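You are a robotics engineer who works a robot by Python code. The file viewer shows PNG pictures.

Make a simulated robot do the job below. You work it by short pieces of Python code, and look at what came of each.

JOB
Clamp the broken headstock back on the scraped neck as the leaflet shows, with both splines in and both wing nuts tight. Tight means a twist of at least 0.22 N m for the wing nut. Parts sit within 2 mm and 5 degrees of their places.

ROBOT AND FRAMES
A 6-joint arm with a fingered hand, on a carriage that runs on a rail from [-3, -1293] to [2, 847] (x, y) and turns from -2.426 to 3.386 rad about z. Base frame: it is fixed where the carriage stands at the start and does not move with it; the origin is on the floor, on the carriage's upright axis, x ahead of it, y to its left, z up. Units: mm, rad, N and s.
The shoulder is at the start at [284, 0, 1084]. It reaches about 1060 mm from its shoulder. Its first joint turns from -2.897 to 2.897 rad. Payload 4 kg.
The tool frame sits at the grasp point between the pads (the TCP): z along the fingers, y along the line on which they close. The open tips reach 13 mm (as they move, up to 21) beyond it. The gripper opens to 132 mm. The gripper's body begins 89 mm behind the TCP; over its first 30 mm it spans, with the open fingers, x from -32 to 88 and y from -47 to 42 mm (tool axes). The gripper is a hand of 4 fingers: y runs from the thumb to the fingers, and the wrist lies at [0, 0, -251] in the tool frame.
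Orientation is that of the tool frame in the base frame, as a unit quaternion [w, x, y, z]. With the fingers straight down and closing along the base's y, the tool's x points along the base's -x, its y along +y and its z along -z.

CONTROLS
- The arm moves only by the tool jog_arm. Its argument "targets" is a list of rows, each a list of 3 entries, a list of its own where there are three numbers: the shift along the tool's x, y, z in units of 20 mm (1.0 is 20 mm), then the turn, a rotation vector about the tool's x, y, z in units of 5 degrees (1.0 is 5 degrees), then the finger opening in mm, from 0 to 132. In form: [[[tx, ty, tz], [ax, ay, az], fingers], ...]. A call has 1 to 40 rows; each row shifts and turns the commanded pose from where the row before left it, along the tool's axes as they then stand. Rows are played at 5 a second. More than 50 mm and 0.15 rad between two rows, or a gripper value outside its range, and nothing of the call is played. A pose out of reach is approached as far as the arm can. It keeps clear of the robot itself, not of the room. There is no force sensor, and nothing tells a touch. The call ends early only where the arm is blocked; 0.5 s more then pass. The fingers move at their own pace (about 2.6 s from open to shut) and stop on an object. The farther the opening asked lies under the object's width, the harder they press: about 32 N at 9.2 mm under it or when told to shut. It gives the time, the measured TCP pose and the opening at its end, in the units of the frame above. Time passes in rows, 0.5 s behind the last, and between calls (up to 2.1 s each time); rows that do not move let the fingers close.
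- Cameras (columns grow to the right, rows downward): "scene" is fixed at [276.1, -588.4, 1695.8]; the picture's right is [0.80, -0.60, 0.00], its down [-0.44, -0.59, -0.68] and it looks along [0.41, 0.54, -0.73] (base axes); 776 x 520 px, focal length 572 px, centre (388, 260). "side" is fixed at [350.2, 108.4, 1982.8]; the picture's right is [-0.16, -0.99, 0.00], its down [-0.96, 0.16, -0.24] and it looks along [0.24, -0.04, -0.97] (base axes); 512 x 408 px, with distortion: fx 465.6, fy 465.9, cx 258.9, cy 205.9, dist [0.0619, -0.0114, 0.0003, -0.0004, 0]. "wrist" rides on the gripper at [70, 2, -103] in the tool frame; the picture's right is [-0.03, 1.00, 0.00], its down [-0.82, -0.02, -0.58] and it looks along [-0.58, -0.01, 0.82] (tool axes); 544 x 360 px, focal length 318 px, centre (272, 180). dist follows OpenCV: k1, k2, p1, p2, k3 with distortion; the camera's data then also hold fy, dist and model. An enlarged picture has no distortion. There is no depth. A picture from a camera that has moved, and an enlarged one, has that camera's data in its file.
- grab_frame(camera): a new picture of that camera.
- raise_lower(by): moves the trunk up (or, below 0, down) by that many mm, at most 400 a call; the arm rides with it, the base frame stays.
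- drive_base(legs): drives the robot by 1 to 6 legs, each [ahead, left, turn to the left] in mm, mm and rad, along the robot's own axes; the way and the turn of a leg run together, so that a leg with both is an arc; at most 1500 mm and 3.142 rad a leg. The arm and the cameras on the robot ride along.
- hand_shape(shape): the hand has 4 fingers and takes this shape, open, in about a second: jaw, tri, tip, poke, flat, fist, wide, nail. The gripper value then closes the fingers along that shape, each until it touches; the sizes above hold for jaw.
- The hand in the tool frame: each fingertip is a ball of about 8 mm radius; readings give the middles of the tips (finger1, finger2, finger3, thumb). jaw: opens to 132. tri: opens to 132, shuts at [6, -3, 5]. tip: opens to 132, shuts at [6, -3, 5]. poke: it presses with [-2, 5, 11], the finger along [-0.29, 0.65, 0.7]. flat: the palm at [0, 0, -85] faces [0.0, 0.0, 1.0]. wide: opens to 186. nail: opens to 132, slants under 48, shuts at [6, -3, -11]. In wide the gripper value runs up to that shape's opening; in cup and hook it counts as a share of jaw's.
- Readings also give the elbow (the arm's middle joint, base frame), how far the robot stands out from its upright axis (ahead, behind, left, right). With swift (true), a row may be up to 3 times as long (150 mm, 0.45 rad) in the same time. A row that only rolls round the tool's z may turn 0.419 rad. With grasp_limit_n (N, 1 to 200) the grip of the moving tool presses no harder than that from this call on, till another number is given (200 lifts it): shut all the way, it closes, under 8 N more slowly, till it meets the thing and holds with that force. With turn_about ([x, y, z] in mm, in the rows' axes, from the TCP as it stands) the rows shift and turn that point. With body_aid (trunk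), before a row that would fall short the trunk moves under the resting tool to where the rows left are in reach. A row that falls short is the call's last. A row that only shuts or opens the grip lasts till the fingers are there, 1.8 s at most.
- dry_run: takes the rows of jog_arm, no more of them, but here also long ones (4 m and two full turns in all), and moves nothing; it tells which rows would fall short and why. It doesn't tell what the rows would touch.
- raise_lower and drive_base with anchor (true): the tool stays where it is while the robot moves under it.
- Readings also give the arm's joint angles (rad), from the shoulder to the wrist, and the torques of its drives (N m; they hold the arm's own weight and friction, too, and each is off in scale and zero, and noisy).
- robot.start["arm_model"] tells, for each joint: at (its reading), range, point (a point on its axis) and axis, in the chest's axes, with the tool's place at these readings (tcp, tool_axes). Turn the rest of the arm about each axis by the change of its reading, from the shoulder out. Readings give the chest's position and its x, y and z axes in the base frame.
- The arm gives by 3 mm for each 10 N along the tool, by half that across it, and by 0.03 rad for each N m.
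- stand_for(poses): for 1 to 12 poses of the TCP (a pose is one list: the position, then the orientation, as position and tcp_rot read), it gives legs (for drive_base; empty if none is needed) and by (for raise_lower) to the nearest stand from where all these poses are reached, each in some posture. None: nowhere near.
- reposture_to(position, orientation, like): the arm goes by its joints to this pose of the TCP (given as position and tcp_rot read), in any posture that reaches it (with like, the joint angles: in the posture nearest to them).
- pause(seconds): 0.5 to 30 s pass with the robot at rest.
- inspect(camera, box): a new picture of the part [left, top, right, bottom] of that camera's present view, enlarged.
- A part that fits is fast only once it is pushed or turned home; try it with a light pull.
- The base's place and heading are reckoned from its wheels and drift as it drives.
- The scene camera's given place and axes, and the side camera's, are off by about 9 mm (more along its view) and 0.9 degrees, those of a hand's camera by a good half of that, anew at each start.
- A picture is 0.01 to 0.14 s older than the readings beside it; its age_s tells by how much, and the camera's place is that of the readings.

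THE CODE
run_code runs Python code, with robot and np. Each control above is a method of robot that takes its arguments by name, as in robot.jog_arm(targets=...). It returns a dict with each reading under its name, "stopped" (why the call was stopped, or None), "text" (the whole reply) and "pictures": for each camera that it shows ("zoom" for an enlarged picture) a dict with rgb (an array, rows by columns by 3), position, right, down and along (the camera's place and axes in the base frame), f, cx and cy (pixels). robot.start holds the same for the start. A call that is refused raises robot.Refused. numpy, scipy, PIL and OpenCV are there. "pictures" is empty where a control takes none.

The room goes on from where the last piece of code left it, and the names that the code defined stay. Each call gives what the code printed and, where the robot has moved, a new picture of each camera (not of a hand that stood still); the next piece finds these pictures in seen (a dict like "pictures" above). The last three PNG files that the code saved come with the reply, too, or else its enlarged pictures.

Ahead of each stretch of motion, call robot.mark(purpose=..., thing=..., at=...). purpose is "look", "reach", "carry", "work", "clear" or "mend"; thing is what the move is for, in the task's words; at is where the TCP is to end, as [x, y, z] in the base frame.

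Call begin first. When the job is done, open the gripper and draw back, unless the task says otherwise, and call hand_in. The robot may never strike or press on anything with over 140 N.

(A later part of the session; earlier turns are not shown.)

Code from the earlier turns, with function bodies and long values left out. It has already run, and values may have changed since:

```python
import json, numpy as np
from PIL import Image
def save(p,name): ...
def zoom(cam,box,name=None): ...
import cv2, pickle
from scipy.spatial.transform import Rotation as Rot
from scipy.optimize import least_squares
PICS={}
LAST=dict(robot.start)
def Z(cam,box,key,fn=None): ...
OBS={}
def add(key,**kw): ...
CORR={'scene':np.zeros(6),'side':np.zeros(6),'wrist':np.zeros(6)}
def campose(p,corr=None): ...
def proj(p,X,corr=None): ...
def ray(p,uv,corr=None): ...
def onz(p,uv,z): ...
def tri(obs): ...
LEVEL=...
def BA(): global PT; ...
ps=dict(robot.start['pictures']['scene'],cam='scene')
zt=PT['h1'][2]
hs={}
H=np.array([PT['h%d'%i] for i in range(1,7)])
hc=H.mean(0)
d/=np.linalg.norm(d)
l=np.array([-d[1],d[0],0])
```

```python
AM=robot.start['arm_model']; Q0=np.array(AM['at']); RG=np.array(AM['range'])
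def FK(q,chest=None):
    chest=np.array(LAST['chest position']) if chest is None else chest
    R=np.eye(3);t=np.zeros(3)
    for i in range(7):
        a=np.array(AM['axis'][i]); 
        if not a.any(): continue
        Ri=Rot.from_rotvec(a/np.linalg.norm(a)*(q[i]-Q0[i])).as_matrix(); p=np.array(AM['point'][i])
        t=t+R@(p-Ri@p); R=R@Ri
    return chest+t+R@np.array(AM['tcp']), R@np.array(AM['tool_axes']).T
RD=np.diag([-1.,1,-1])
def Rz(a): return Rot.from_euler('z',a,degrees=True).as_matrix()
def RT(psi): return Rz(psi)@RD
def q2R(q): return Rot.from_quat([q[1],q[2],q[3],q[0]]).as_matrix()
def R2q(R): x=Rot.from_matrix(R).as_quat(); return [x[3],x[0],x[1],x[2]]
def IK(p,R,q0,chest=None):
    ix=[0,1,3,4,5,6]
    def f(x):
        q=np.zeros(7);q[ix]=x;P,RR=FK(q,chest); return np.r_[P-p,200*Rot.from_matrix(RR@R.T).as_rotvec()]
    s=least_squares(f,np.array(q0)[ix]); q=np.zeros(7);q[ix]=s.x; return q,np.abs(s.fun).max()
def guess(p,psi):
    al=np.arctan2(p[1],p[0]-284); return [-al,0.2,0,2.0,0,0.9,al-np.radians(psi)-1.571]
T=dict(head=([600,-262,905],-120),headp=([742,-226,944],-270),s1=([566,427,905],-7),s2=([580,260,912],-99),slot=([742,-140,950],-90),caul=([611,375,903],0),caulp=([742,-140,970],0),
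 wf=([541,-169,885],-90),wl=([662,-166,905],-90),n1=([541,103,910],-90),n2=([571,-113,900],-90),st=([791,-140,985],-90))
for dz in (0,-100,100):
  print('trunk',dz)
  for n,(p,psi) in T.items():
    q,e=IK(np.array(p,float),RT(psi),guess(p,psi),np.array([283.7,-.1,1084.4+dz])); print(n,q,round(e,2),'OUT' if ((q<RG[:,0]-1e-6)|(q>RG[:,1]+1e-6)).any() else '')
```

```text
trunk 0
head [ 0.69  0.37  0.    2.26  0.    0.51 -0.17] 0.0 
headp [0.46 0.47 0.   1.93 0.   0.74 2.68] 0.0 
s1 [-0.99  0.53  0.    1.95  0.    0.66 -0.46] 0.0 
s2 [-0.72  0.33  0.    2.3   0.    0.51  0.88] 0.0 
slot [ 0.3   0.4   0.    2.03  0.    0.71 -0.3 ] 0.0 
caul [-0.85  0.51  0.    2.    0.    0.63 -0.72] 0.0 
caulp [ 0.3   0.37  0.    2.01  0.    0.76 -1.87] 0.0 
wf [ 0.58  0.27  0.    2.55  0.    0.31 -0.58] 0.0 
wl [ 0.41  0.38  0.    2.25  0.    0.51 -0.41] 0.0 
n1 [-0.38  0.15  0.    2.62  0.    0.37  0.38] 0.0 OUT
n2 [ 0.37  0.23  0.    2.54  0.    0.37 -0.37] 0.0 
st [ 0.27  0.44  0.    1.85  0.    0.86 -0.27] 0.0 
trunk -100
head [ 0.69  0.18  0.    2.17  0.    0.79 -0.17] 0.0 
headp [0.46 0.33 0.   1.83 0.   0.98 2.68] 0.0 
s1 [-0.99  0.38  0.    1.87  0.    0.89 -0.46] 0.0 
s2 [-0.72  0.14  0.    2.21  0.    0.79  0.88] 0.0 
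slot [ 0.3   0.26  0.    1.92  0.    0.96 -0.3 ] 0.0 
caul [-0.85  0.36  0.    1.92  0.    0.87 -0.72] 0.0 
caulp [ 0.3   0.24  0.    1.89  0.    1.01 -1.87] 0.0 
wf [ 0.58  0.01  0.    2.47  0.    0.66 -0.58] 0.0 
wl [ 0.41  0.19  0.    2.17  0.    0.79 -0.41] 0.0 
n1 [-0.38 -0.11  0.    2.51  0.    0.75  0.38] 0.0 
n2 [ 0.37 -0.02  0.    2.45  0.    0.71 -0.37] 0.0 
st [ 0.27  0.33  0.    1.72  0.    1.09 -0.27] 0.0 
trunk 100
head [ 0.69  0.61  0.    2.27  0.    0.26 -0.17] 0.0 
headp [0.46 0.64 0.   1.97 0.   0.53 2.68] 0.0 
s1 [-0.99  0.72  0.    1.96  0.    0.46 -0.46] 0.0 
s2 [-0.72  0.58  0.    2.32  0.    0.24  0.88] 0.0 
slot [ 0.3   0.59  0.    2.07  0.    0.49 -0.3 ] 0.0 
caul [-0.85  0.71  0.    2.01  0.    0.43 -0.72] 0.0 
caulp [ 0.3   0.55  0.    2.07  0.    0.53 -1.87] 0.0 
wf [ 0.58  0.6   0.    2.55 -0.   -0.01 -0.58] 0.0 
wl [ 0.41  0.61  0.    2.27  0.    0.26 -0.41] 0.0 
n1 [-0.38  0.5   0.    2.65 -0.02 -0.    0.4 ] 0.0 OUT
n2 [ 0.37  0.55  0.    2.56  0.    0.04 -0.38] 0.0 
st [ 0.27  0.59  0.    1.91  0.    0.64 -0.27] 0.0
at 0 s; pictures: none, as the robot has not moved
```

```python
from scipy.spatial.transform import Slerp
CMD={'p':np.array(LAST['position'],float),'R':RT(0),'g':132.}
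LOG=[]
def upd(r,show=True):
    global LAST
    LAST=r; LOG.append({k:v for k,v in r.items() if k not in('pictures','text')})
    R=q2R(r['tcp_rot']); e=Rot.from_matrix(R@CMD['R'].T).as_rotvec()
    if show: print('t',r['t'],'pos',r['position'],'dpos',np.array(r['position'])-CMD['p'],'drot(deg)',np.degrees(e),'grip',r['grip_width'],'stopped',r['stopped'],'\n q',r['joint angles'],'tau',r['joint torques'],'\n tips',r['fingertips'])
    return r
def rows_from(poses):
    p,R=CMD['p'],CMD['R']; rows=[]
    for P,RR,g in poses:
        rows.append([list(map(float,R.T@(P-p)/20)),list(map(float,np.degrees(Rot.from_matrix(R.T@RR).as_rotvec())/5)),float(g)]); p,R=P,RR
    return rows
def play(poses,show=True,**kw):
    r=None
    for i in range(0,len(poses),40):
        ch=poses[i:i+40]; r=robot.jog_arm(targets=rows_from(ch),**kw)
        CMD.update(p=np.array(ch[-1][0],float),R=ch[-1][1],g=ch[-1][2]); upd(r,show)
        if r['stopped']: print(r['text']); break
    return r
def path(wps,v=40,w=0.13,g=None,rnd=25,ease=True):
    """wps: list of (p,R) ; rounded polyline, eased; g: opening asked on the way"""
    P=[CMD['p']]+[np.array(x[0],float) for x in wps]; Rs=[CMD['R']]+[x[1] for x in wps]
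    c=[max(np.linalg.norm(P[i+1]-P[i])/v,Rot.from_matrix(Rs[i].T@Rs[i+1]).magnitude()/w,1e-3) for i in range(len(P)-1)]
    S=np.r_[0,np.cumsum(c)]; sl=Slerp(S,Rot.from_matrix(Rs)); L=S[-1]
    n=max(1,int(np.ceil(L+(1.5 if ease and L>1.5 else 0))))
    wt=np.ones(n)
    if ease and n>=4: wt[0]=.5; wt[-1]=.35; wt[-2]=.7
    s=np.minimum(np.cumsum(wt)/wt.sum()*L,L); Pa=np.array(P)
    pos=lambda t:np.array([np.interp(t,S,Pa[:,k]) for k in range(3)])
    out=[]
    for t in s:
        h=min(rnd/v,t,L-t); out.append((np.mean([pos(t+a*h) for a in np.linspace(-1,1,7)],0),sl(t).as_matrix(),CMD['g'] if g is None else g))
    return out
def dry(poses): print(robot.dry_run(targets=rows_from(poses[:40]))['text'])
robot.mark(purpose='reach',thing='headstock',at=[599,-262,905])
r=robot.raise_lower(by=-120); CMD['p']=CMD['p']+[0,0,-120]; upd(r); print(r['text'])
Z('wrist',[190,60,370,240],'w4','a.png');Z('wrist',[90,70,230,165],'w5','b.png')
```

```text
t 2.1 pos [476.2, 402.6, 1162.8] dpos [-0.8 -0.1  0.9] drot(deg) [0.   0.   0.11] grip 132.0 stopped None 
 q [-1.189, 0.037, 0.0, 1.571, 0.0, 1.532, -0.382] tau [0.63, -10.73, 0.01, -8.96, 0.1, -0.1, 0.09] 
 tips [[18.0, 74.3, 4.7], [-17.5, 74.0, 4.7], [-18.3, -74.4, 5.5], [18.1, -73.6, 4.6]]
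t: 2.1
position: [476.2, 402.6, 1162.8]
tcp_rot: [0.0, -0.001, 1.0, 0.0]
grip_width: 132.0
shape: jaw
fingertips: [[18.0, 74.3, 4.7], [-17.5, 74.0, 4.7], [-18.3, -74.4, 5.5], [18.1, -73.6, 4.6]]
joint angles: [-1.189, 0.037, 0.0, 1.571, 0.0, 1.532, -0.382]
joint torques: [0.63, -10.73, 0.01, -8.96, 0.1, -0.1, 0.09]
elbow: [336.1, 52.6, 1387.2]
trunk travel left (down, up): [-280.0, 348.0]
robot x, y, heading: [-3.2, 0.4, -0.003]
stands out: [527.0, 300.0, 1078.0, 1523.0]
chest position: [314.7, 1.0, 965.7]
chest axes: [[1.0, 0.0, 0.0], [0.0, 1.0, 0.0], [0.0, 0.0, 1.0]]
at 2 s; pictures: scene, wrist, side, a.png, b.png
```

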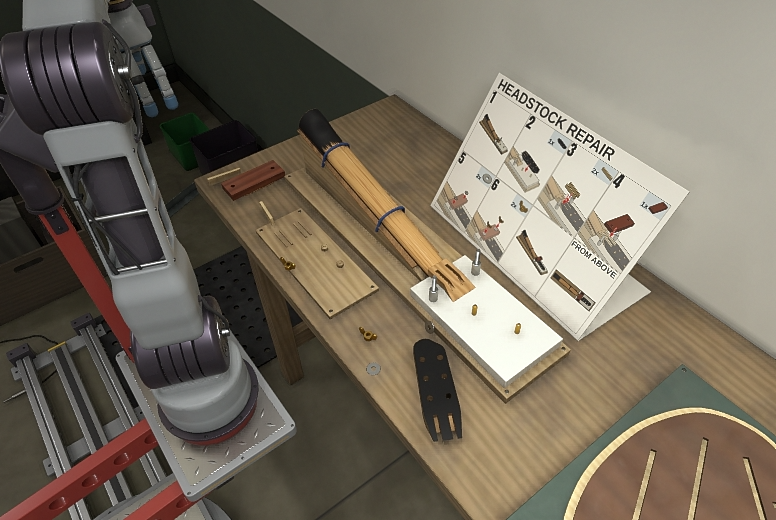

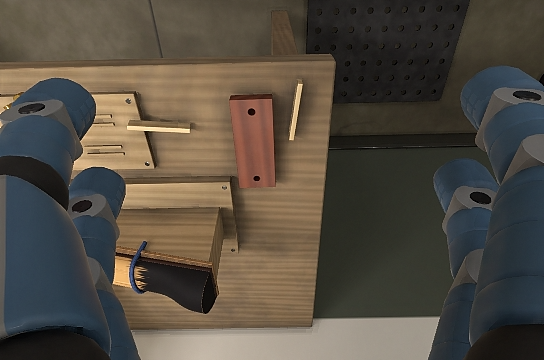

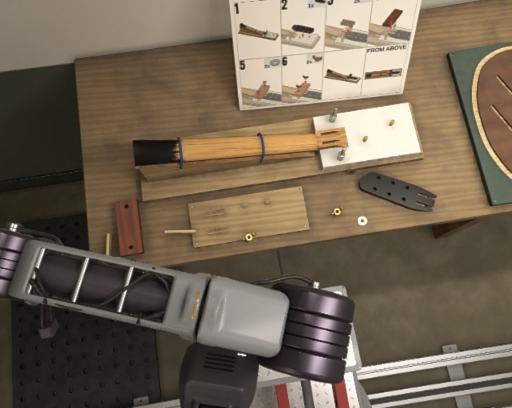

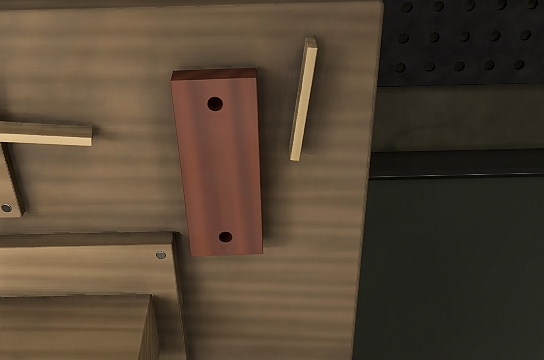

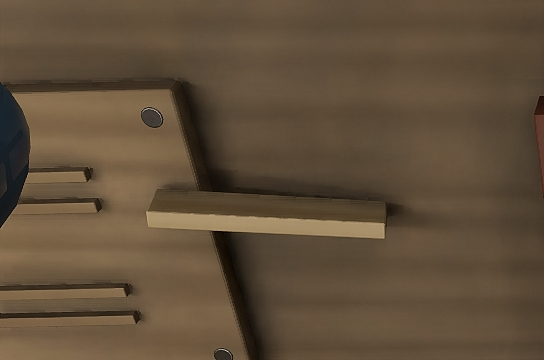

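```python
add('w4',cN=(215,103.5),cF=(225.5,237),jA=(161,255),nB=(6.5,208),s1c=(299,160.5),s1d=(290,160),s1a=(317,47),s1b=(306,46.5))
add('w5',nA=(151.5,117.5),s2c=(146.5,211),s2d=(147.5,226.5),s2a=(385,223),s2b=(384.5,238.5))
ps=path([([600,220,1130],RT(-35)),([635,-40,1090],RT(-80))],g=90)
dry(ps)
play(ps)
p=LAST['pictures']['wrist']; R=q2R(LAST['tcp_rot']); print(R.T@(p['position']-LAST['position']),R.T@p['along'],R.T@p['right'])
```

```text
every row is in reach
fingertips at the last pose, as now bent (base frame): [[705.0, -10.0, 1085.0], [711.0, -45.0, 1085.0], [565.0, -71.0, 1085.0], [559.0, -36.0, 1085.0]]
t 5.3 pos [633.8, -40.2, 1089.3] dpos [-1.2 -0.2 -0.7] drot(deg) [ 0.25 -0.06  0.14] grip 90.1 stopped None 
 q [0.133, -0.222, 0.0, 2.025, 0.005, 1.339, -0.309] tau [-0.12, -5.38, -0.12, -9.25, -0.03, 0.05, 0.13] 
 tips [[18.3, 52.3, 5.2], [-17.9, 51.8, 5.6], [-18.2, -52.4, 5.0], [17.9, -53.7, 4.9]]
Traceback (most recent call last):
  File "code17", line 7, in <module>
    p=LAST['pictures']['wrist']; R=q2R(LAST['tcp_rot']); print(R.T@(p['position']-LAST['position']),R.T@p['along'],R.T@p['right'])
      ~~~~~~~~~~~~~~~~^^^^^^^^^
KeyError: 'wrist'
at 5 s; pictures: scene, wrist, side
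```

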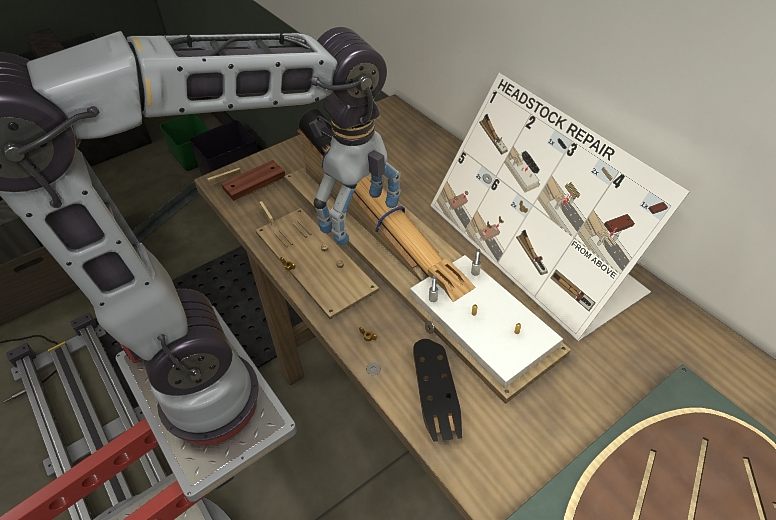

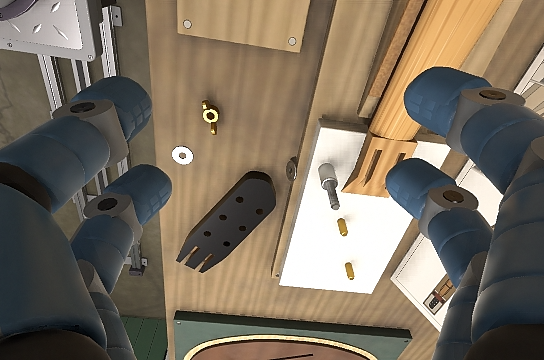

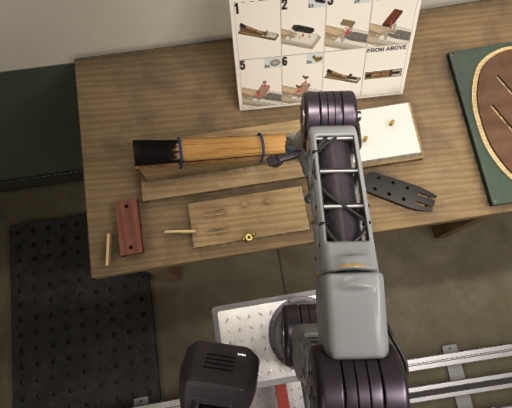

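```python
print(LAST['pictures'].keys())
p=seen['wrist']; R=q2R(LAST['tcp_rot']); print(R.T@(p['position']-LAST['position']),R.T@p['along'],R.T@p['right'])
Z('wrist',[150,10,340,175],'w6','a.png');Z('wrist',[160,150,340,285],'w7','b.png');Z('wrist',[265,125,445,300],'w8','c.png')
```

```text
dict_keys([])
[  67.65    2.05 -104.62] [-0.58 -0.01  0.82] [-0.03  1.   -0.  ]
at 5 s; pictures: a.png, b.png, c.png
```

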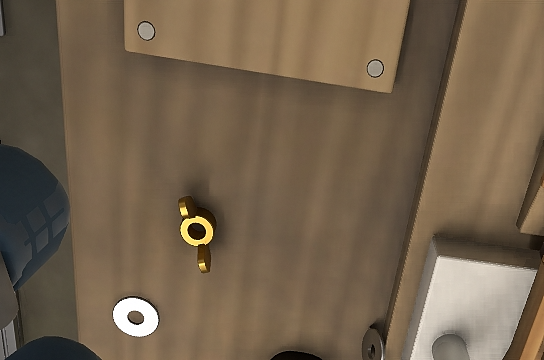

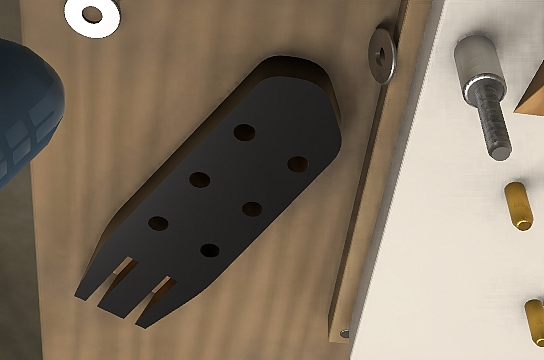

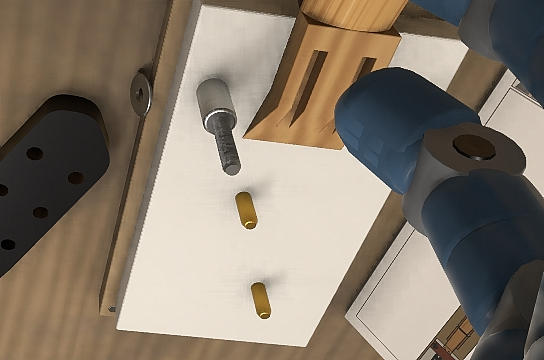

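```python
Z('scene',[290,120,430,255],'hand0','a.png');Z('wrist',[255,140,345,200],'w9','b.png');Z('side',[85,215,170,280],'si6','c.png')
```

```text
at 5 s; pictures: a.png, b.png, c.png
```

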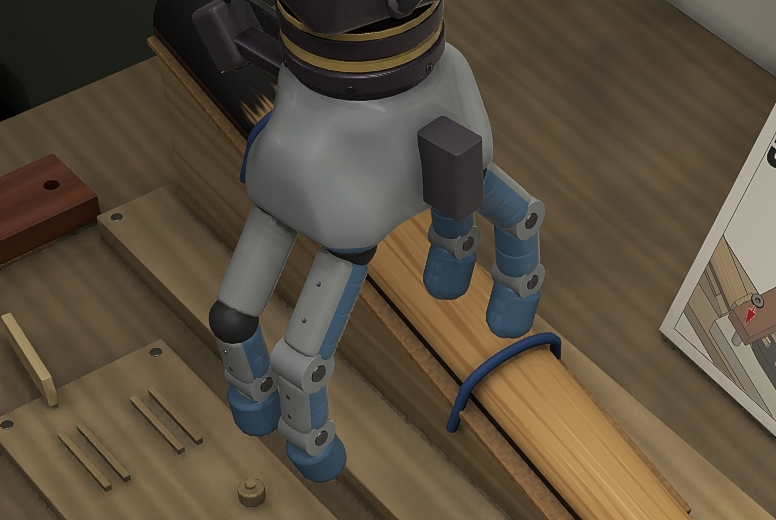

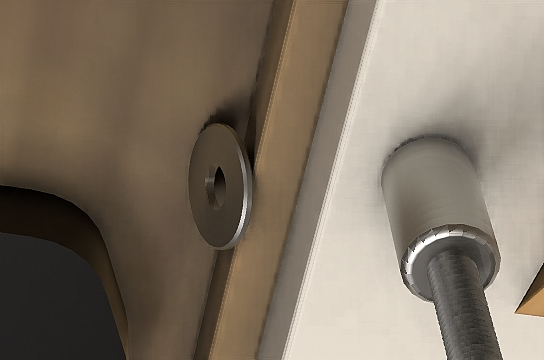

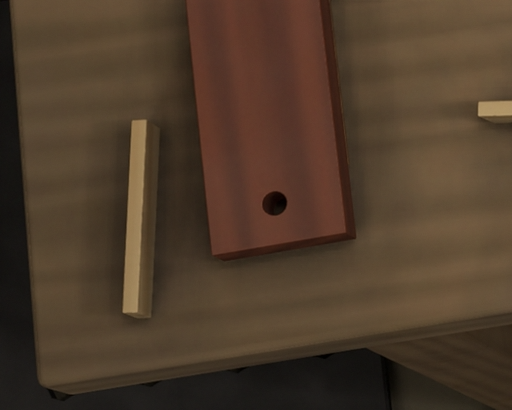

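```python
add('w6',nD=(146.5,30.5),nC=(375,68),nut2=(196.5,231),wf=(135.5,317))
add('w7',h1=(244,132),h2=(298,164),h3=(200,180),h4=(252,209),h5=(158.5,223.5),h6=(209.5,250),stN=(501,154),p1=(525,226.5))
add('w8',stN=(232.5,170),p1=(250.5,226),p2=(265,316),wD=(116,329),wC=(305,347),tN=(243.5,137.5),wA=(202.5,5))
add('si6',s1c=(133,120.5),s1d=(147,120.5),s1a=(123,312),s1b=(138,312.5),cN=(274.5,203))
OBS.pop(('sc1','c1'),None)
DST={}
def stopkey(p): return tuple(np.round(p['position'],1)) if p['cam']=='wrist' else None
def campose(p,corr=None,dst=None):
    c=(corr or CORR)[p['cam']]
    if '_R' not in p:
        R=np.array([p['right'],p['down'],p['along']],float).T; U,_,Vt=np.linalg.svd(R); p['_R']=U@Vt; p['_k']=stopkey(p)
    R=p['_R']; o=np.array(p['position'],float)+R@c[:3]; R=R@cv2.Rodrigues(c[3:].copy())[0]
    d=(DST if dst is None else dst).get(p['_k'])
    if d is not None: o=o+d[:3]; R=cv2.Rodrigues(d[3:].copy())[0]@R
    return o,R
def BA(verbose=True):
    global PT
    names=sorted({n for k,n in OBS}); X0=[]
    for n in names:
        ob=[(k,uv) for (k,m),uv in OBS.items() if m==n]
        X0.append(PT[n] if n in PT else tri(ob) if len({tuple(np.round(PICS[k]['position'])) for k,_ in ob})>1 else onz(ob[0][0],ob[0][1],920))
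    cams=['scene','side','wrist']; idx={n:i for i,n in enumerate(names)}
    keys=sorted({k for k,n in OBS}); stops=sorted({stopkey(PICS[k]) for k in keys}-{None}); ns=len(stops)
    byk={k:([idx[n] for (kk,n) in OBS if kk==k],np.array([uv for (kk,n),uv in OBS.items() if kk==k])) for k in keys}
    sc=np.array([1,1,1,.001,.001,.001])
    def un(x): return {c:x[6*i:6*i+6]*sc for i,c in enumerate(cams)},{s:x[18+6*i:24+6*i]*sc for i,s in enumerate(stops)},x[18+6*ns:].reshape(-1,3)
    def f(x):
        corr,dst,X=un(x); r=[]
        for k,(ii,uv) in byk.items():
            p=PICS[k]; o,R=campose(p,corr,dst); v=(X[ii]-o)@R
            r.append(((np.array([p['cx'],p['cy']])+p['f']*v[:,:2]/v[:,2:]-uv)/0.7).ravel())
        for c in cams: r.append(corr[c]/((0.55 if c=='wrist' else 1)*np.array([5,5,9,.009,.009,.009])))
        for s in stops: r.append(dst[s]/np.array([.8,.8,.8,.002,.002,.002]))
        for L in LEVEL:
            zz=np.array([X[idx[n],2] for n in L if n in idx]); r.append((zz-zz.mean())/0.1)
        return np.concatenate(r)
    x0=np.r_[np.concatenate([CORR[c]/sc for c in cams]),np.concatenate([DST.get(s,np.zeros(6))/sc for s in stops]),np.ravel(X0)]
    s=least_squares(f,x0,loss='soft_l1',max_nfev=40)
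    corr,dst,X=un(s.x); CORR.update(corr); DST.update(dst); PT={n:X[idx[n]] for n in names}
    if verbose:
        for c in cams: print(c,corr[c]/sc)
        for st in stops: print(np.array(st),dst[st]/sc)
    e={kn:np.linalg.norm(proj(kn[0],PT[kn[1]])-uv) for kn,uv in OBS.items()}
    print('rms',np.sqrt(np.mean(np.square(list(e.values())))),sorted([(round(float(v),1),k) for k,v in e.items()])[-5:])
BA()
for n,x in PT.items(): print(n,x,end='; ')
print(FK(LAST['joint angles'])[0],LAST['position'],CMD['p'])
```

```text
scene [ 11.43   4.31 -16.51  -4.25 -13.89   9.74]
side [-0.37 -3.9   3.8   3.37  1.1  -4.52]
wrist [-2.76  3.04  5.99 -5.8   1.26 -0.53]
[ 407.   403.5 1387. ] [ 0.03 -0.19 -0.5  -0.08  0.19 -0.08]
[ 407.1  402.2 1267.9] [ 0.22  0.4   0.16  0.64  0.04 -0.51]
[ 623.8   26.3 1194.2] [-0.39 -0.02  0.31 -1.02  0.28  0.82]
rms 0.5791715969716901 [(1.3, ('si5', 'tN')), (1.4, ('sc3', 'wA')), (1.5, ('w4', 's1b')), (2.0, ('si3', 'wA')), (2.4, ('sc1', 'c2'))]
aF [ 762.14 -109.54  936.54]; aF2 [ 768.49 -110.    937.09]; aN [ 739.14 -109.67  936.85]; aN2 [ 745.55 -109.99  937.2 ]; c1 [556.12 397.64 900.93]; c2 [556.55 346.74 900.93]; c3 [687.39 347.65 900.92]; c4 [686.73 398.98 900.93]; cF [671.56 373.43 900.96]; cN [572.03 372.24 900.93]; eF [ 768.19 -159.65  928.69]; eN [ 745.81 -159.2   927.82]; h1 [ 620.89 -219.85  897.67]; h2 [ 646.86 -234.75  897.66]; h3 [ 603.13 -251.11  897.66]; h4 [ 628.97 -265.86  897.67]; h5 [ 585.29 -282.16  897.66]; h6 [ 611.18 -296.94  897.67]; jA [687.37 326.15 899.47]; jC [ 819.47 -347.35  899.46]; jD [ 688.11 -347.51  899.46]; kF [774.72 -97.96 937.14]; kN [732.32 -97.42 936.39]; nA [558.05 221.48 891.56]; nB [649.64 221.62 891.58]; nC [649.84 -39.17 891.57]; nD [558.4  -39.19 891.57]; nut1 [551.54  97.97 901.56]; nut2 [ 581.47 -121.07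  891.48]; p1 [ 738.57 -214.22  943.59]; p2 [ 768.45 -285.36  943.6 ]; pg1 [631.88  96.36 902.28]; pg2 [631.93  41.49 902.13]; s1a [539.81 433.41 898.85]; s1b [539.01 427.87 898.9 ]; s1c [613.26 424.   898.87]; s1d [612.64 418.5  898.91]; s2a [593.85 292.28 898.88]; s2b [599.33 291.34 899.02]; s2c [581.84 220.   910.62]; s2d [587.12 218.92 910.86]; stF [ 803.11 -147.43  982.02]; stN [ 703.59 -147.39  982.05]; tF [ 780.4  -173.87  921.21]; tN [ 726.94 -173.75  921.19]; wA [ 688.05 -103.26  921.16]; wB [ 818.31 -103.22  921.15]; wC [ 818.3  -340.87  921.18]; wD [ 687.87 -341.09  921.16]; wf [ 551.49 -177.57  883.37]; wl [ 673.99 -173.88  892.71]; [ 632.86  -40.27 1089.21] [633.8, -40.2, 1089.3] [ 635.  -40. 1090.]
at 5 s; pictures: none, as the robot has not moved
```

```python
def headframe(pre='h'):
    H=np.array([PT[pre+'%d'%i] for i in range(1,7)]); hc=H.mean(0); d=(H[4]+H[5]-H[0]-H[1]); d[2]=0; d/=np.linalg.norm(d); return hc,d,np.array([-d[1],d[0],0])
hc,d,l=headframe(); print(hc,np.degrees(np.arctan2(d[1],d[0])))
g=hc+10*d
ps=path([([618,-200,1030],RT(-112)),([g[0],g[1],955],RT(-119.8))],g=78)
dry(ps); play(ps)
Z('wrist',[130,60,410,300],'w10','a.png');Z('scene',[340,250,520,420],'hand1','b.png')
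```

```text
[ 616.05 -258.45  897.66] -119.78834927549241
every row is in reach
fingertips at the last pose, as now bent (base frame): [[666.0, -278.0, 950.0], [648.0, -310.0, 950.0], [556.0, -257.0, 950.0], [574.0, -226.0, 950.0]]
t 7.6 pos [611.0, -268.3, 952.2] dpos [-0.09 -1.18 -2.8 ] drot(deg) [-0.04 -0.16  0.21] grip 77.4 stopped None 
 q [0.737, 0.065, 0.0, 2.114, 0.002, 0.962, -0.22] tau [-0.51, -11.59, -0.33, -8.38, -0.14, -0.11, 0.12] 
 tips [[18.6, 47.6, 5.4], [-17.5, 46.5, 4.3], [-18.8, -45.9, 5.0], [18.4, -47.1, 5.6]]
at 8 s; pictures: scene, wrist, side, a.png, b.png
```

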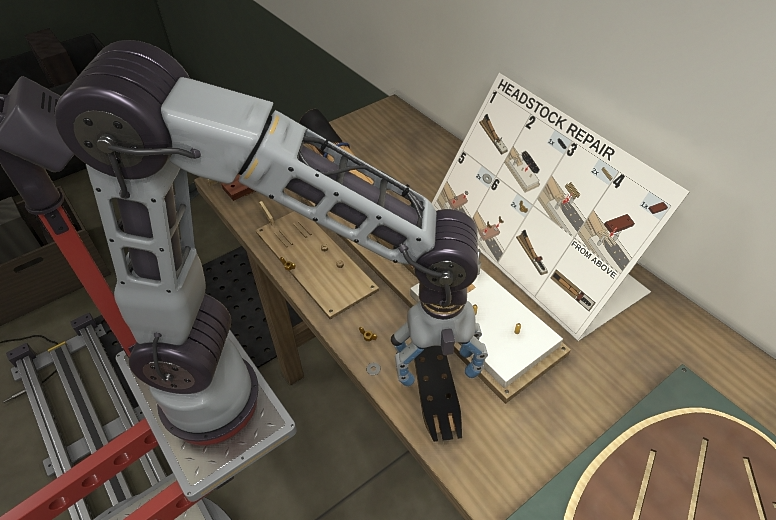

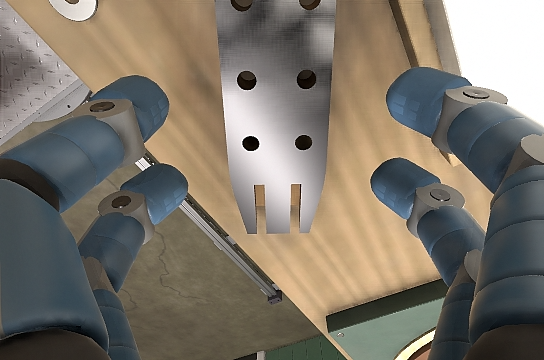

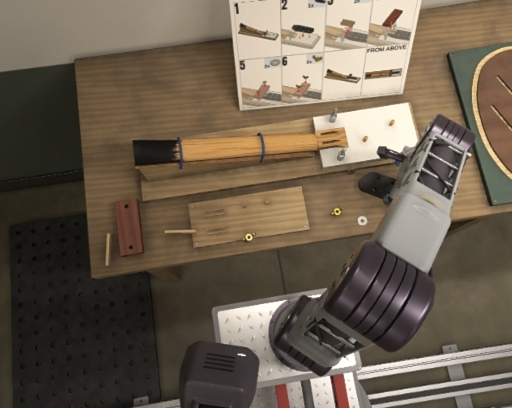

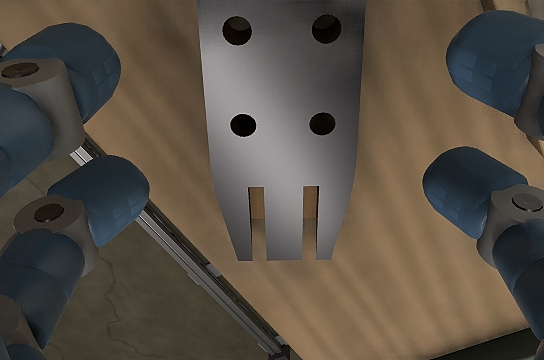

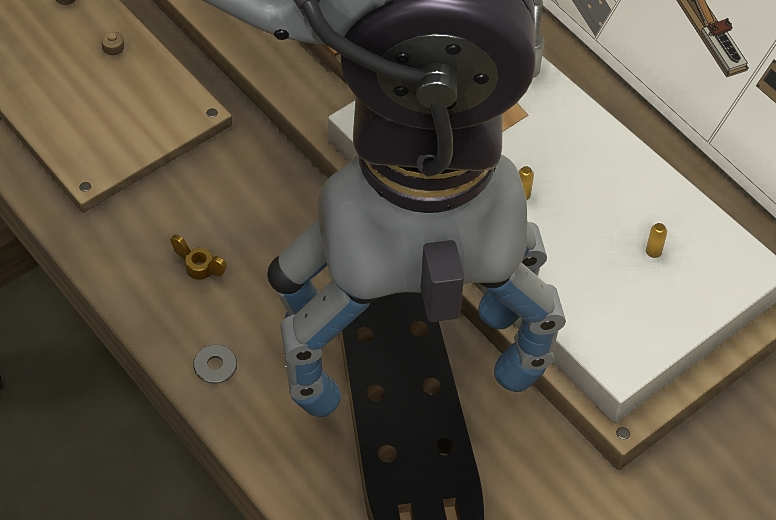

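```python
from PIL import ImageDraw
add('w10',h3=(237,30),h4=(326.5,29),h5=(243,125),h6=(322.5,124))
Z('wrist',[0,0,544,360],'w11'); Z('wrist',[200,0,350,100],'w12','c.png')
BA()
print(headframe(),PT['wf'],PT['stN'],PT['stF'])
def tipsW(r=None):
    r=r or LAST; return np.array(r['position'])+np.array(r['fingertips'])@q2R(r['tcp_rot']).T
def overlay(key,pts=(),circ=(),lines=(),fn='a.png',s=2,corr=None):
    p=PICS[key]; im=Image.fromarray(np.asarray(p['rgb']).astype(np.uint8)); im=im.resize((im.width*s,im.height*s),Image.BICUBIC); dr=ImageDraw.Draw(im)
    for X in pts:
        u,v=proj(p,X,corr)*s; dr.line([u-4,v,u+4,v],fill=(255,0,0)); dr.line([u,v-4,u,v+4],fill=(255,0,0))
    o,R=campose(p,corr)
    for X,rad in circ:
        a=(X-o)/np.linalg.norm(X-o); e1=np.cross(a,[1,0,0.1]); e1/=np.linalg.norm(e1); e2=np.cross(a,e1)
        dr.line([tuple(proj(p,X+rad*(np.cos(t)*e1+np.sin(t)*e2),corr)*s) for t in np.linspace(0,2*np.pi,40)],fill=(0,255,0))
    for L in lines: dr.line([tuple(proj(p,X,corr)*s) for X in L],fill=(255,0,255))
    im.save(fn)
overlay('w11',pts=list(tipsW())+[PT['h%d'%i] for i in range(1,7)],circ=[(x,8) for x in tipsW()],fn='a.png')
overlay('hand1',pts=list(tipsW()),circ=[(x,8) for x in tipsW()],fn='b.png',s=1)
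```

```text
scene [ 14.12   5.47 -18.39  -4.31 -14.17   9.18]
side [-0.19 -4.66  2.36  3.86  0.77 -5.14]
wrist [-1.36  3.1   7.65 -5.64  1.75 -1.1 ]
[ 407.   403.5 1387. ] [-0.02 -0.23 -0.24 -0.33  0.05 -0.2 ]
[ 407.1  402.2 1267.9] [ 0.21  0.3   0.05  0.54  0.15 -0.61]
[ 623.8   26.3 1194.2] [-0.01  0.23 -0.   -0.44 -0.31  0.98]
[ 647.8 -208.8 1057.2] [-0.31 -0.11  0.2  -0.14  0.45  0.19]
rms 0.5739464873551043 [(1.3, ('si5', 'tN')), (1.4, ('sc3', 'wA')), (1.5, ('w4', 's1b')), (2.0, ('si3', 'wA')), (2.3, ('sc1', 'c2'))]
(array([ 618.39, -260.05,  894.45]), array([-0.5 , -0.87,  0.  ]), array([ 0.87, -0.5 ,  0.  ])) [ 553.47 -178.84  880.11] [ 706.19 -148.47  979.34] [ 806.18 -148.43  979.31]
at 8 s; pictures: c.png, a.png, b.png
```

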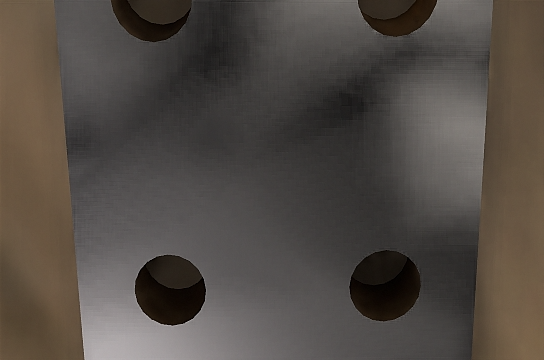

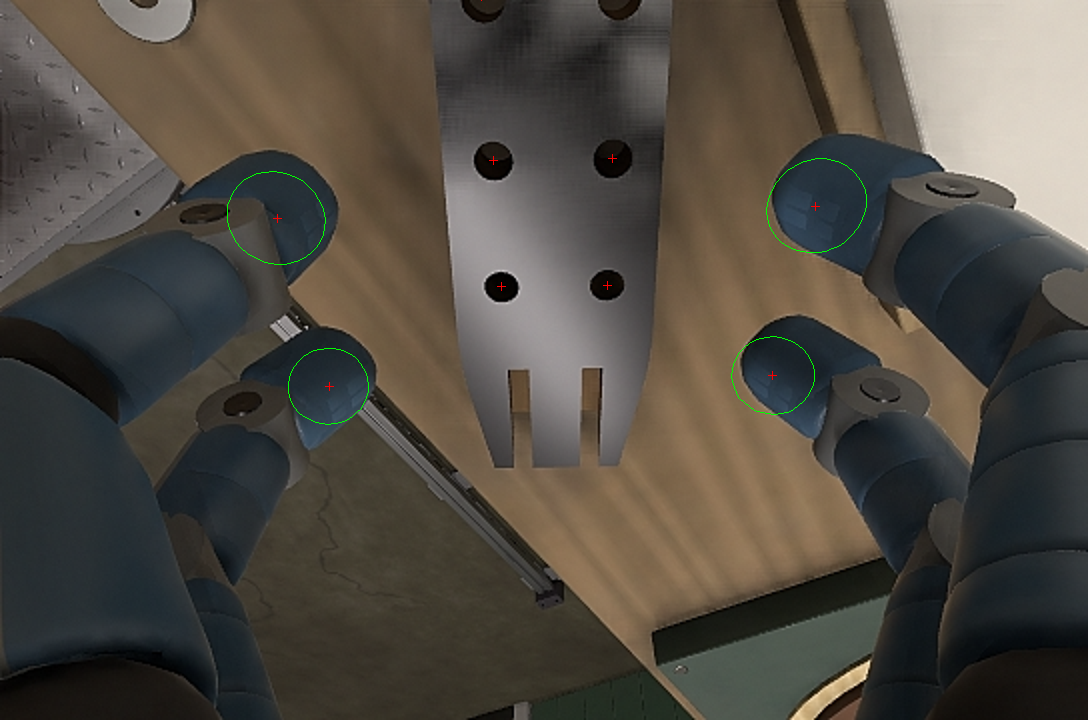

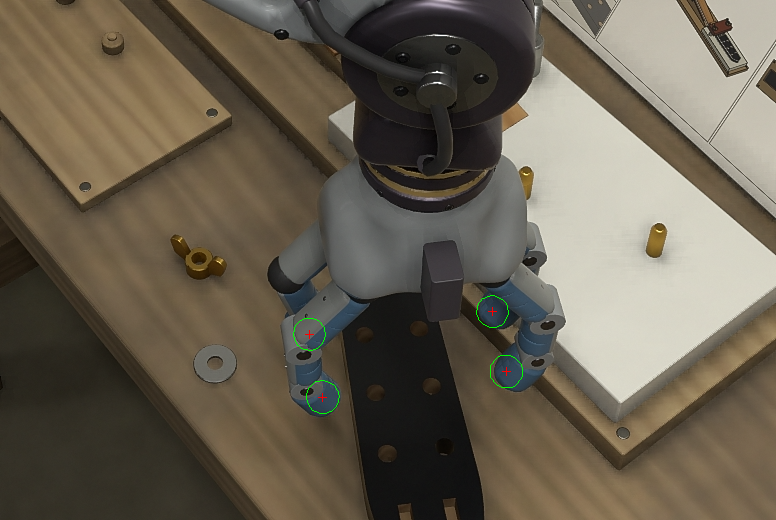

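```python
add('w12',h3=(170.5,290),h4=(385,285.5))
def camtool(key):
    p=PICS[key]; R=q2R(p['q']); return R.T@(p['position']-p['tcp'])
print([camtool(k) for k in ('w1','w4','w6','w10')]); print(FK(LAST['joint angles'])[0],LAST['position'])
hc,d,l=headframe(); g=hc+19*d
robot.mark(purpose='reach',thing='headstock',at=[g[0],g[1],897])
ps=path([([g[0],g[1],925],RT(-119.8)),([g[0],g[1],898],RT(-119.8))],v=20,g=68)
play(ps)
print(FK(LAST['joint angles'])[0])
Z('wrist',[0,0,544,360],'w13');Z('scene',[385,335,495,430],'hand2','b.png')
```

```text
[array([  70.  ,    0.94, -105.1 ]), array([  69.1 ,   -0.26, -105.1 ]), array([  67.65,    2.05, -104.62]), array([  69.99,    2.91, -104.94])]
[ 610.66 -266.89  952.88] [611.0, -268.3, 952.2]
t 9.0 pos [610.2, -278.9, 898.3] dpos [ 1.24 -2.36  0.3 ] drot(deg) [-0.14 -0.21  0.21] grip 67.2 stopped None 
 q [0.757, 0.152, 0.0, 2.176, 0.0, 0.812, -0.241] tau [0.11, -12.77, -0.53, -7.84, -0.01, 0.01, 0.1] 
 tips [[18.3, 41.4, 4.6], [-18.3, 42.4, 4.2], [-18.1, -42.5, 4.5], [17.6, -42.1, 5.3]]
[ 609.22 -277.07  898.24]
at 9 s; pictures: scene, wrist, side, b.png
```

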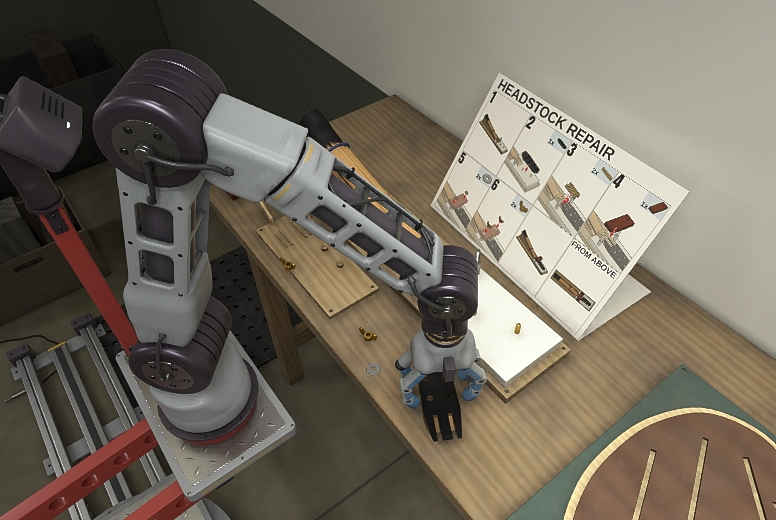

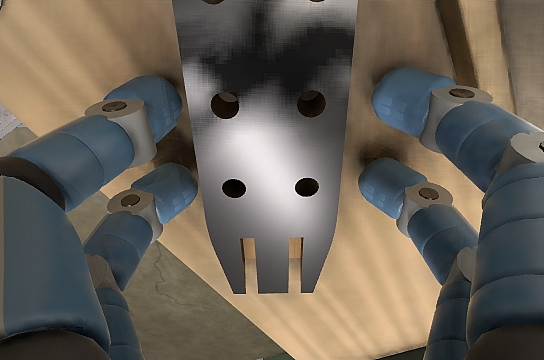

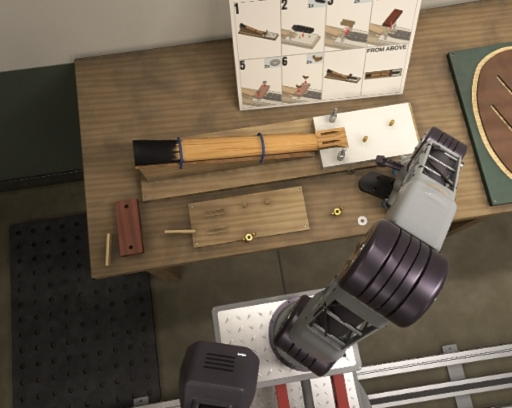

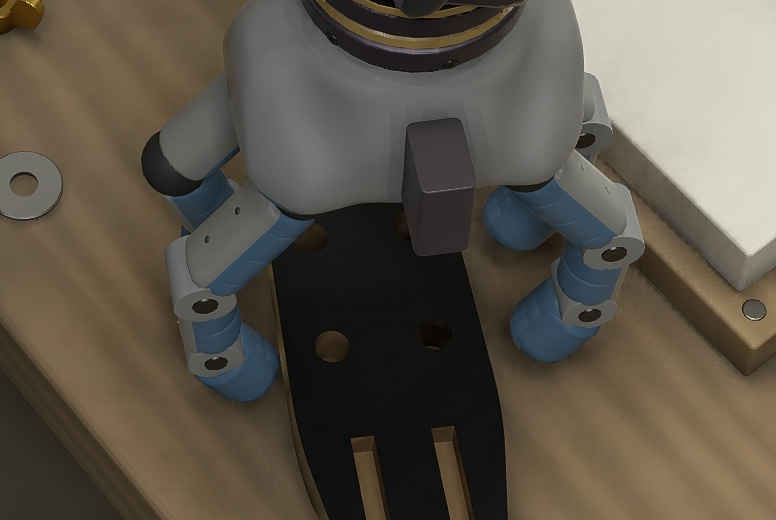

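```python
add('w13',h3=(225.3,105),h4=(311,103.5),h5=(234,188),h6=(307,187.3))
logs=[robot.start]+LOG
for k,lg in zip(('w1','w4','w6','w10','w13'),logs):
    P,R=FK(lg['joint angles'],np.array(lg['chest position'])); p=PICS[k]; Rr=q2R(lg['tcp_rot']); campose(p)
    print(k,'cam rel FK',R.T@(p['position']-P),'rel reading',Rr.T@(p['position']-lg['position']),'rot FK',1000*Rot.from_matrix(R.T@p['_R']).as_rotvec(),'rot rd',1000*Rot.from_matrix(Rr.T@p['_R']).as_rotvec(),lg['chest position'])
BA(); print(headframe())
P,R=FK(LAST['joint angles']); tw=P+np.array([[18,42,5],[-18,42,5],[-18,-42,5],[18,-42,5]])@R.T
overlay('w13',pts=list(tw)+[PT['h%d'%i] for i in range(1,7)],circ=[(x,9) for x in tw],fn='a.png')
overlay('hand2',pts=list(tw),circ=[(x,9) for x in tw],fn='b.png',s=1)
print(R.T@(headframe()[0]-P))
```

```text
w1 cam rel FK [  69.4     1.24 -104.67] rel reading [  70.      0.94 -105.1 ] rot FK [-476.2  -491.98 1539.67] rot rd [-478.67 -491.64 1541.87] [283.7, -0.1, 1084.4]
w4 cam rel FK [  68.92   -0.78 -105.33] rel reading [  69.1    -0.26 -105.1 ] rot FK [-479.28 -490.49 1540.3 ] rot rd [-480.68 -490.39 1542.32] [314.7, 1.0, 965.7]
w6 cam rel FK [  67.62    2.78 -104.67] rel reading [  67.65    2.05 -104.62] rot FK [-479.29 -487.78 1539.63] rot rd [-477.97 -488.42 1541.52] [314.8, 1.0, 965.7]
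w10 cam rel FK [  69.      3.6  -104.22] rel reading [  69.99    2.91 -104.94] rot FK [-480.24 -489.39 1538.6 ] rot rd [-478.05 -490.68 1539.83] [314.8, 1.0, 965.7]
w13 cam rel FK [  69.47    1.99 -104.09] rel reading [  70.6     0.5  -104.02] rot FK [-479.2  -490.14 1541.62] rot rd [-477.21 -492.26 1540.3 ] [314.8, 1.0, 965.7]
scene [ 14.21   5.67 -18.65  -4.34 -14.2    9.26]
side [-0.38 -4.72  1.99  3.74  0.6  -5.1 ]
wrist [-0.75  2.93  7.78 -5.43  1.76 -1.14]
[ 407.   403.5 1387. ] [ 0.02 -0.19 -0.22 -0.21 -0.08 -0.21]
[ 407.1  402.2 1267.9] [ 0.26  0.34 -0.02  0.69  0.13 -0.57]
[ 623.8   26.3 1194.2] [-0.32  0.31 -0.18 -0.31 -0.03  0.83]
[ 645.1 -217.5 1002.3] [ 0.45 -0.73  0.45 -0.36 -0.13  0.35]
[ 647.8 -208.8 1057.2] [-0.61  0.31  0.02  0.21  0.6  -0.06]
rms 0.5702420817515582 [(1.3, ('sc6', 'stF')), (1.3, ('si5', 'tN')), (1.5, ('w4', 's1b')), (2.1, ('si3', 'wA')), (2.3, ('sc1', 'c2'))]
(array([ 618.55, -260.01,  893.67]), array([-0.5 , -0.87,  0.  ]), array([ 0.87, -0.5 ,  0.  ]))
[19.45 -0.3   4.56]
at 9 s; pictures: a.png, b.png
```

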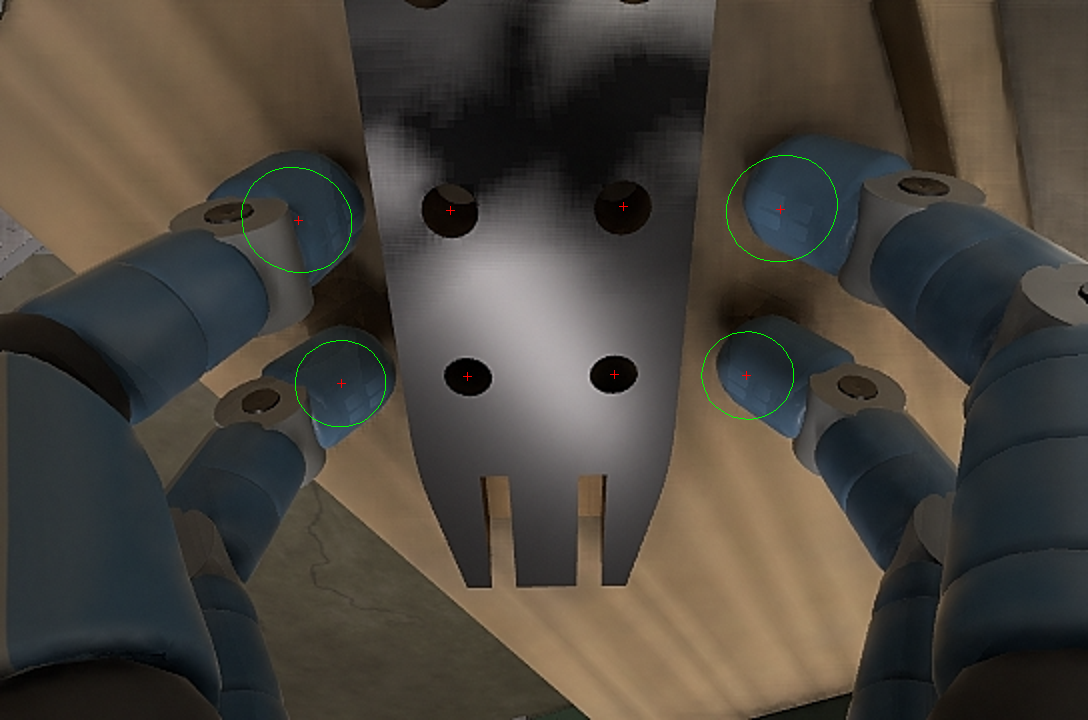

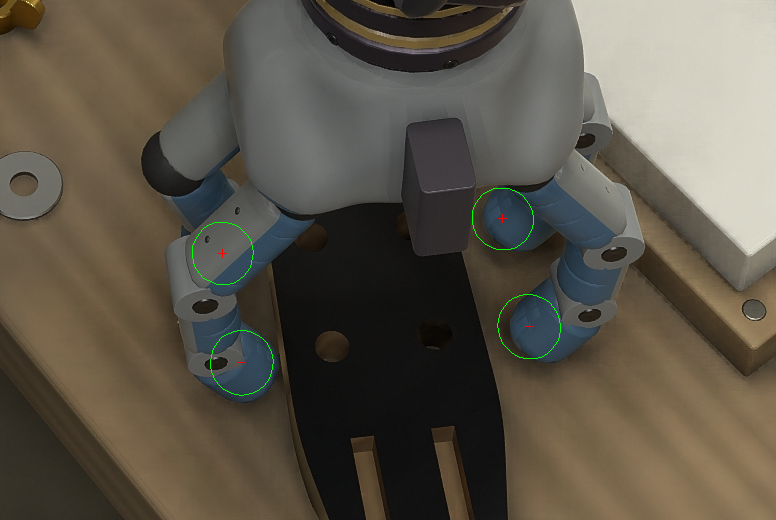

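```python
R=CMD['R']; p=CMD['p']+R@np.array([0,-2.8,4.0])
play([(p,R,66),(p,R,40),(p,R,40)],grasp_limit_n=22)
print(FK(LAST['joint angles'])[0])
Z('wrist',[0,0,544,360],'w14');Z('scene',[385,335,495,430],'hand3','b.png')
```

```text
t 10.4 pos [607.6, -276.3, 894.6] dpos [ 1.07 -1.15  0.6 ] drot(deg) [-0.14 -0.21  0.21] grip 47.4 stopped None 
 q [0.759, 0.15, 0.0, 2.19, 0.0, 0.798, -0.243] tau [0.09, -12.67, -0.66, -7.82, -0.01, -0.08, 0.1] 
 tips [[17.7, 29.9, 4.9], [-18.3, 30.3, 5.1], [-18.2, -31.7, 4.2], [17.6, -31.3, 3.8]]
[ 606.41 -275.53  894.85]
at 10 s; pictures: scene, wrist, side, b.png
```

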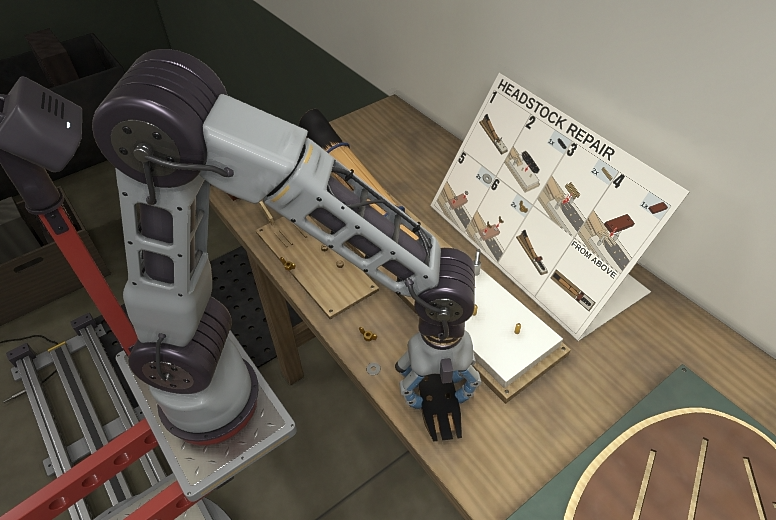

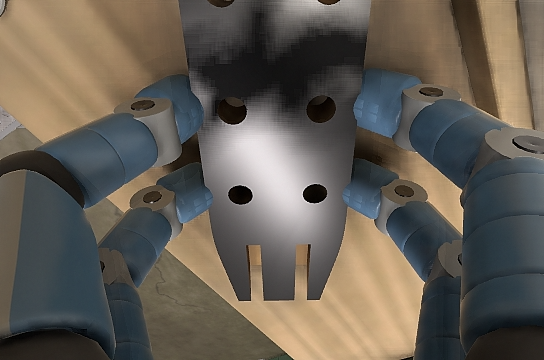

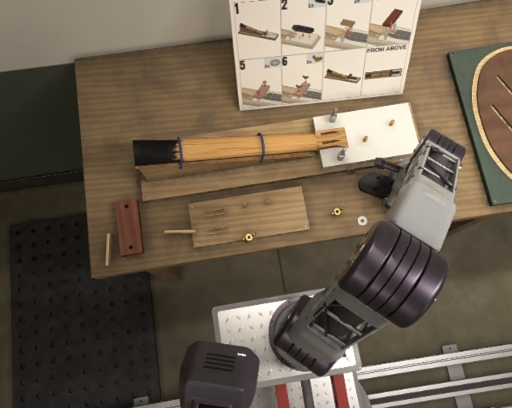

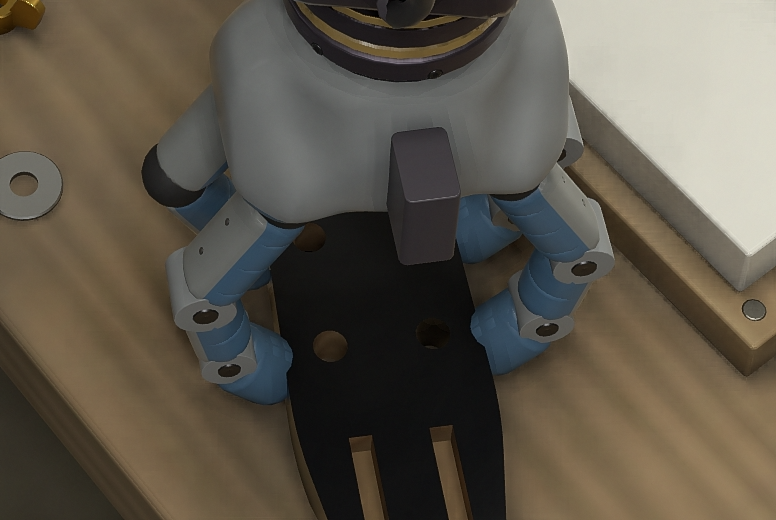

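```python
Z('wrist',[130,55,280,235],'x','a.png');Z('wrist',[290,55,440,235],'x2','b.png');Z('scene',[400,365,485,420],'x3','c.png')
```

```text
at 10 s; pictures: a.png, b.png, c.png
```

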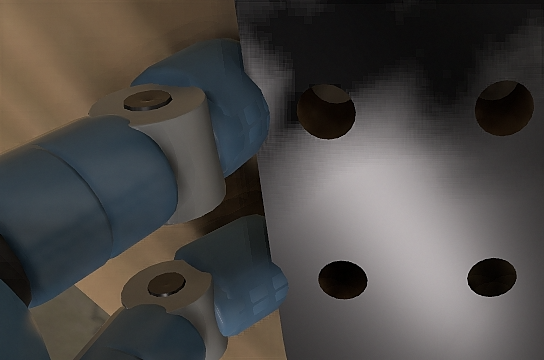

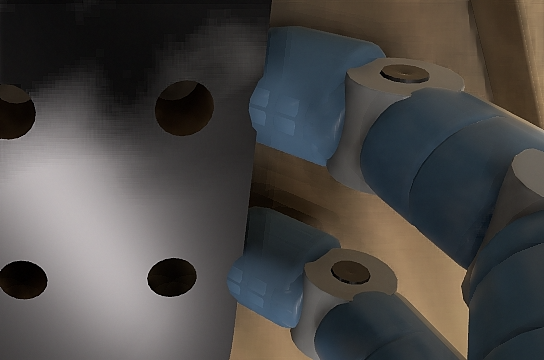

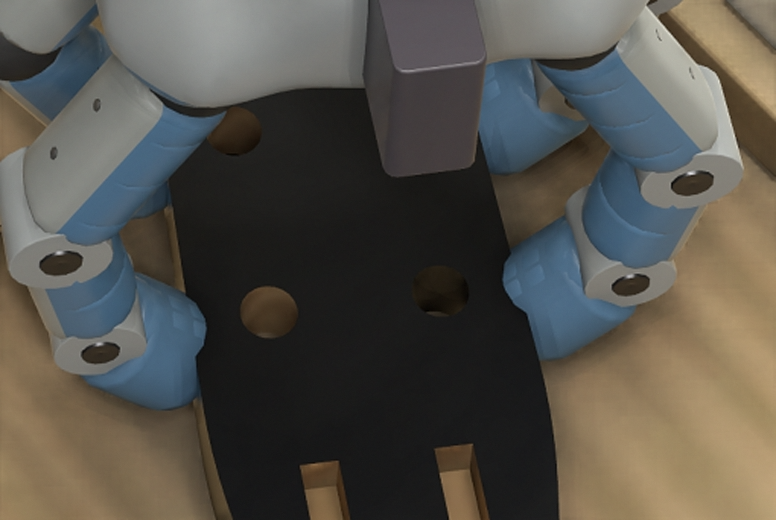

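```python
robot.mark(purpose='carry',thing='headstock',at=[756,-231,935])
p=CMD['p']; R=CMD['R']
play(path([(p+[0,0,15],R),(p+[3,0,60],RT(-124))],v=20))
print(FK(LAST['joint angles'])[0])
Z('wrist',[0,0,544,360],'w15');Z('scene',[375,305,505,430],'hand4','b.png')
```

```text
t 11.9 pos [609.5, -275.9, 954.4] dpos [-0.03 -0.75  0.4 ] drot(deg) [-0.15  0.05  0.05] grip 47.4 stopped None 
 q [0.75, 0.072, 0.0, 2.1, -0.002, 0.969, -0.157] tau [-0.11, -11.95, -0.15, -8.55, 0.13, 0.01, 0.01] 
 tips [[17.7, 29.9, 4.9], [-18.3, 30.3, 5.1], [-18.2, -31.7, 4.2], [17.6, -31.3, 3.8]]
[ 609.67 -274.18  954.72]
at 12 s; pictures: scene, wrist, side, b.png
```

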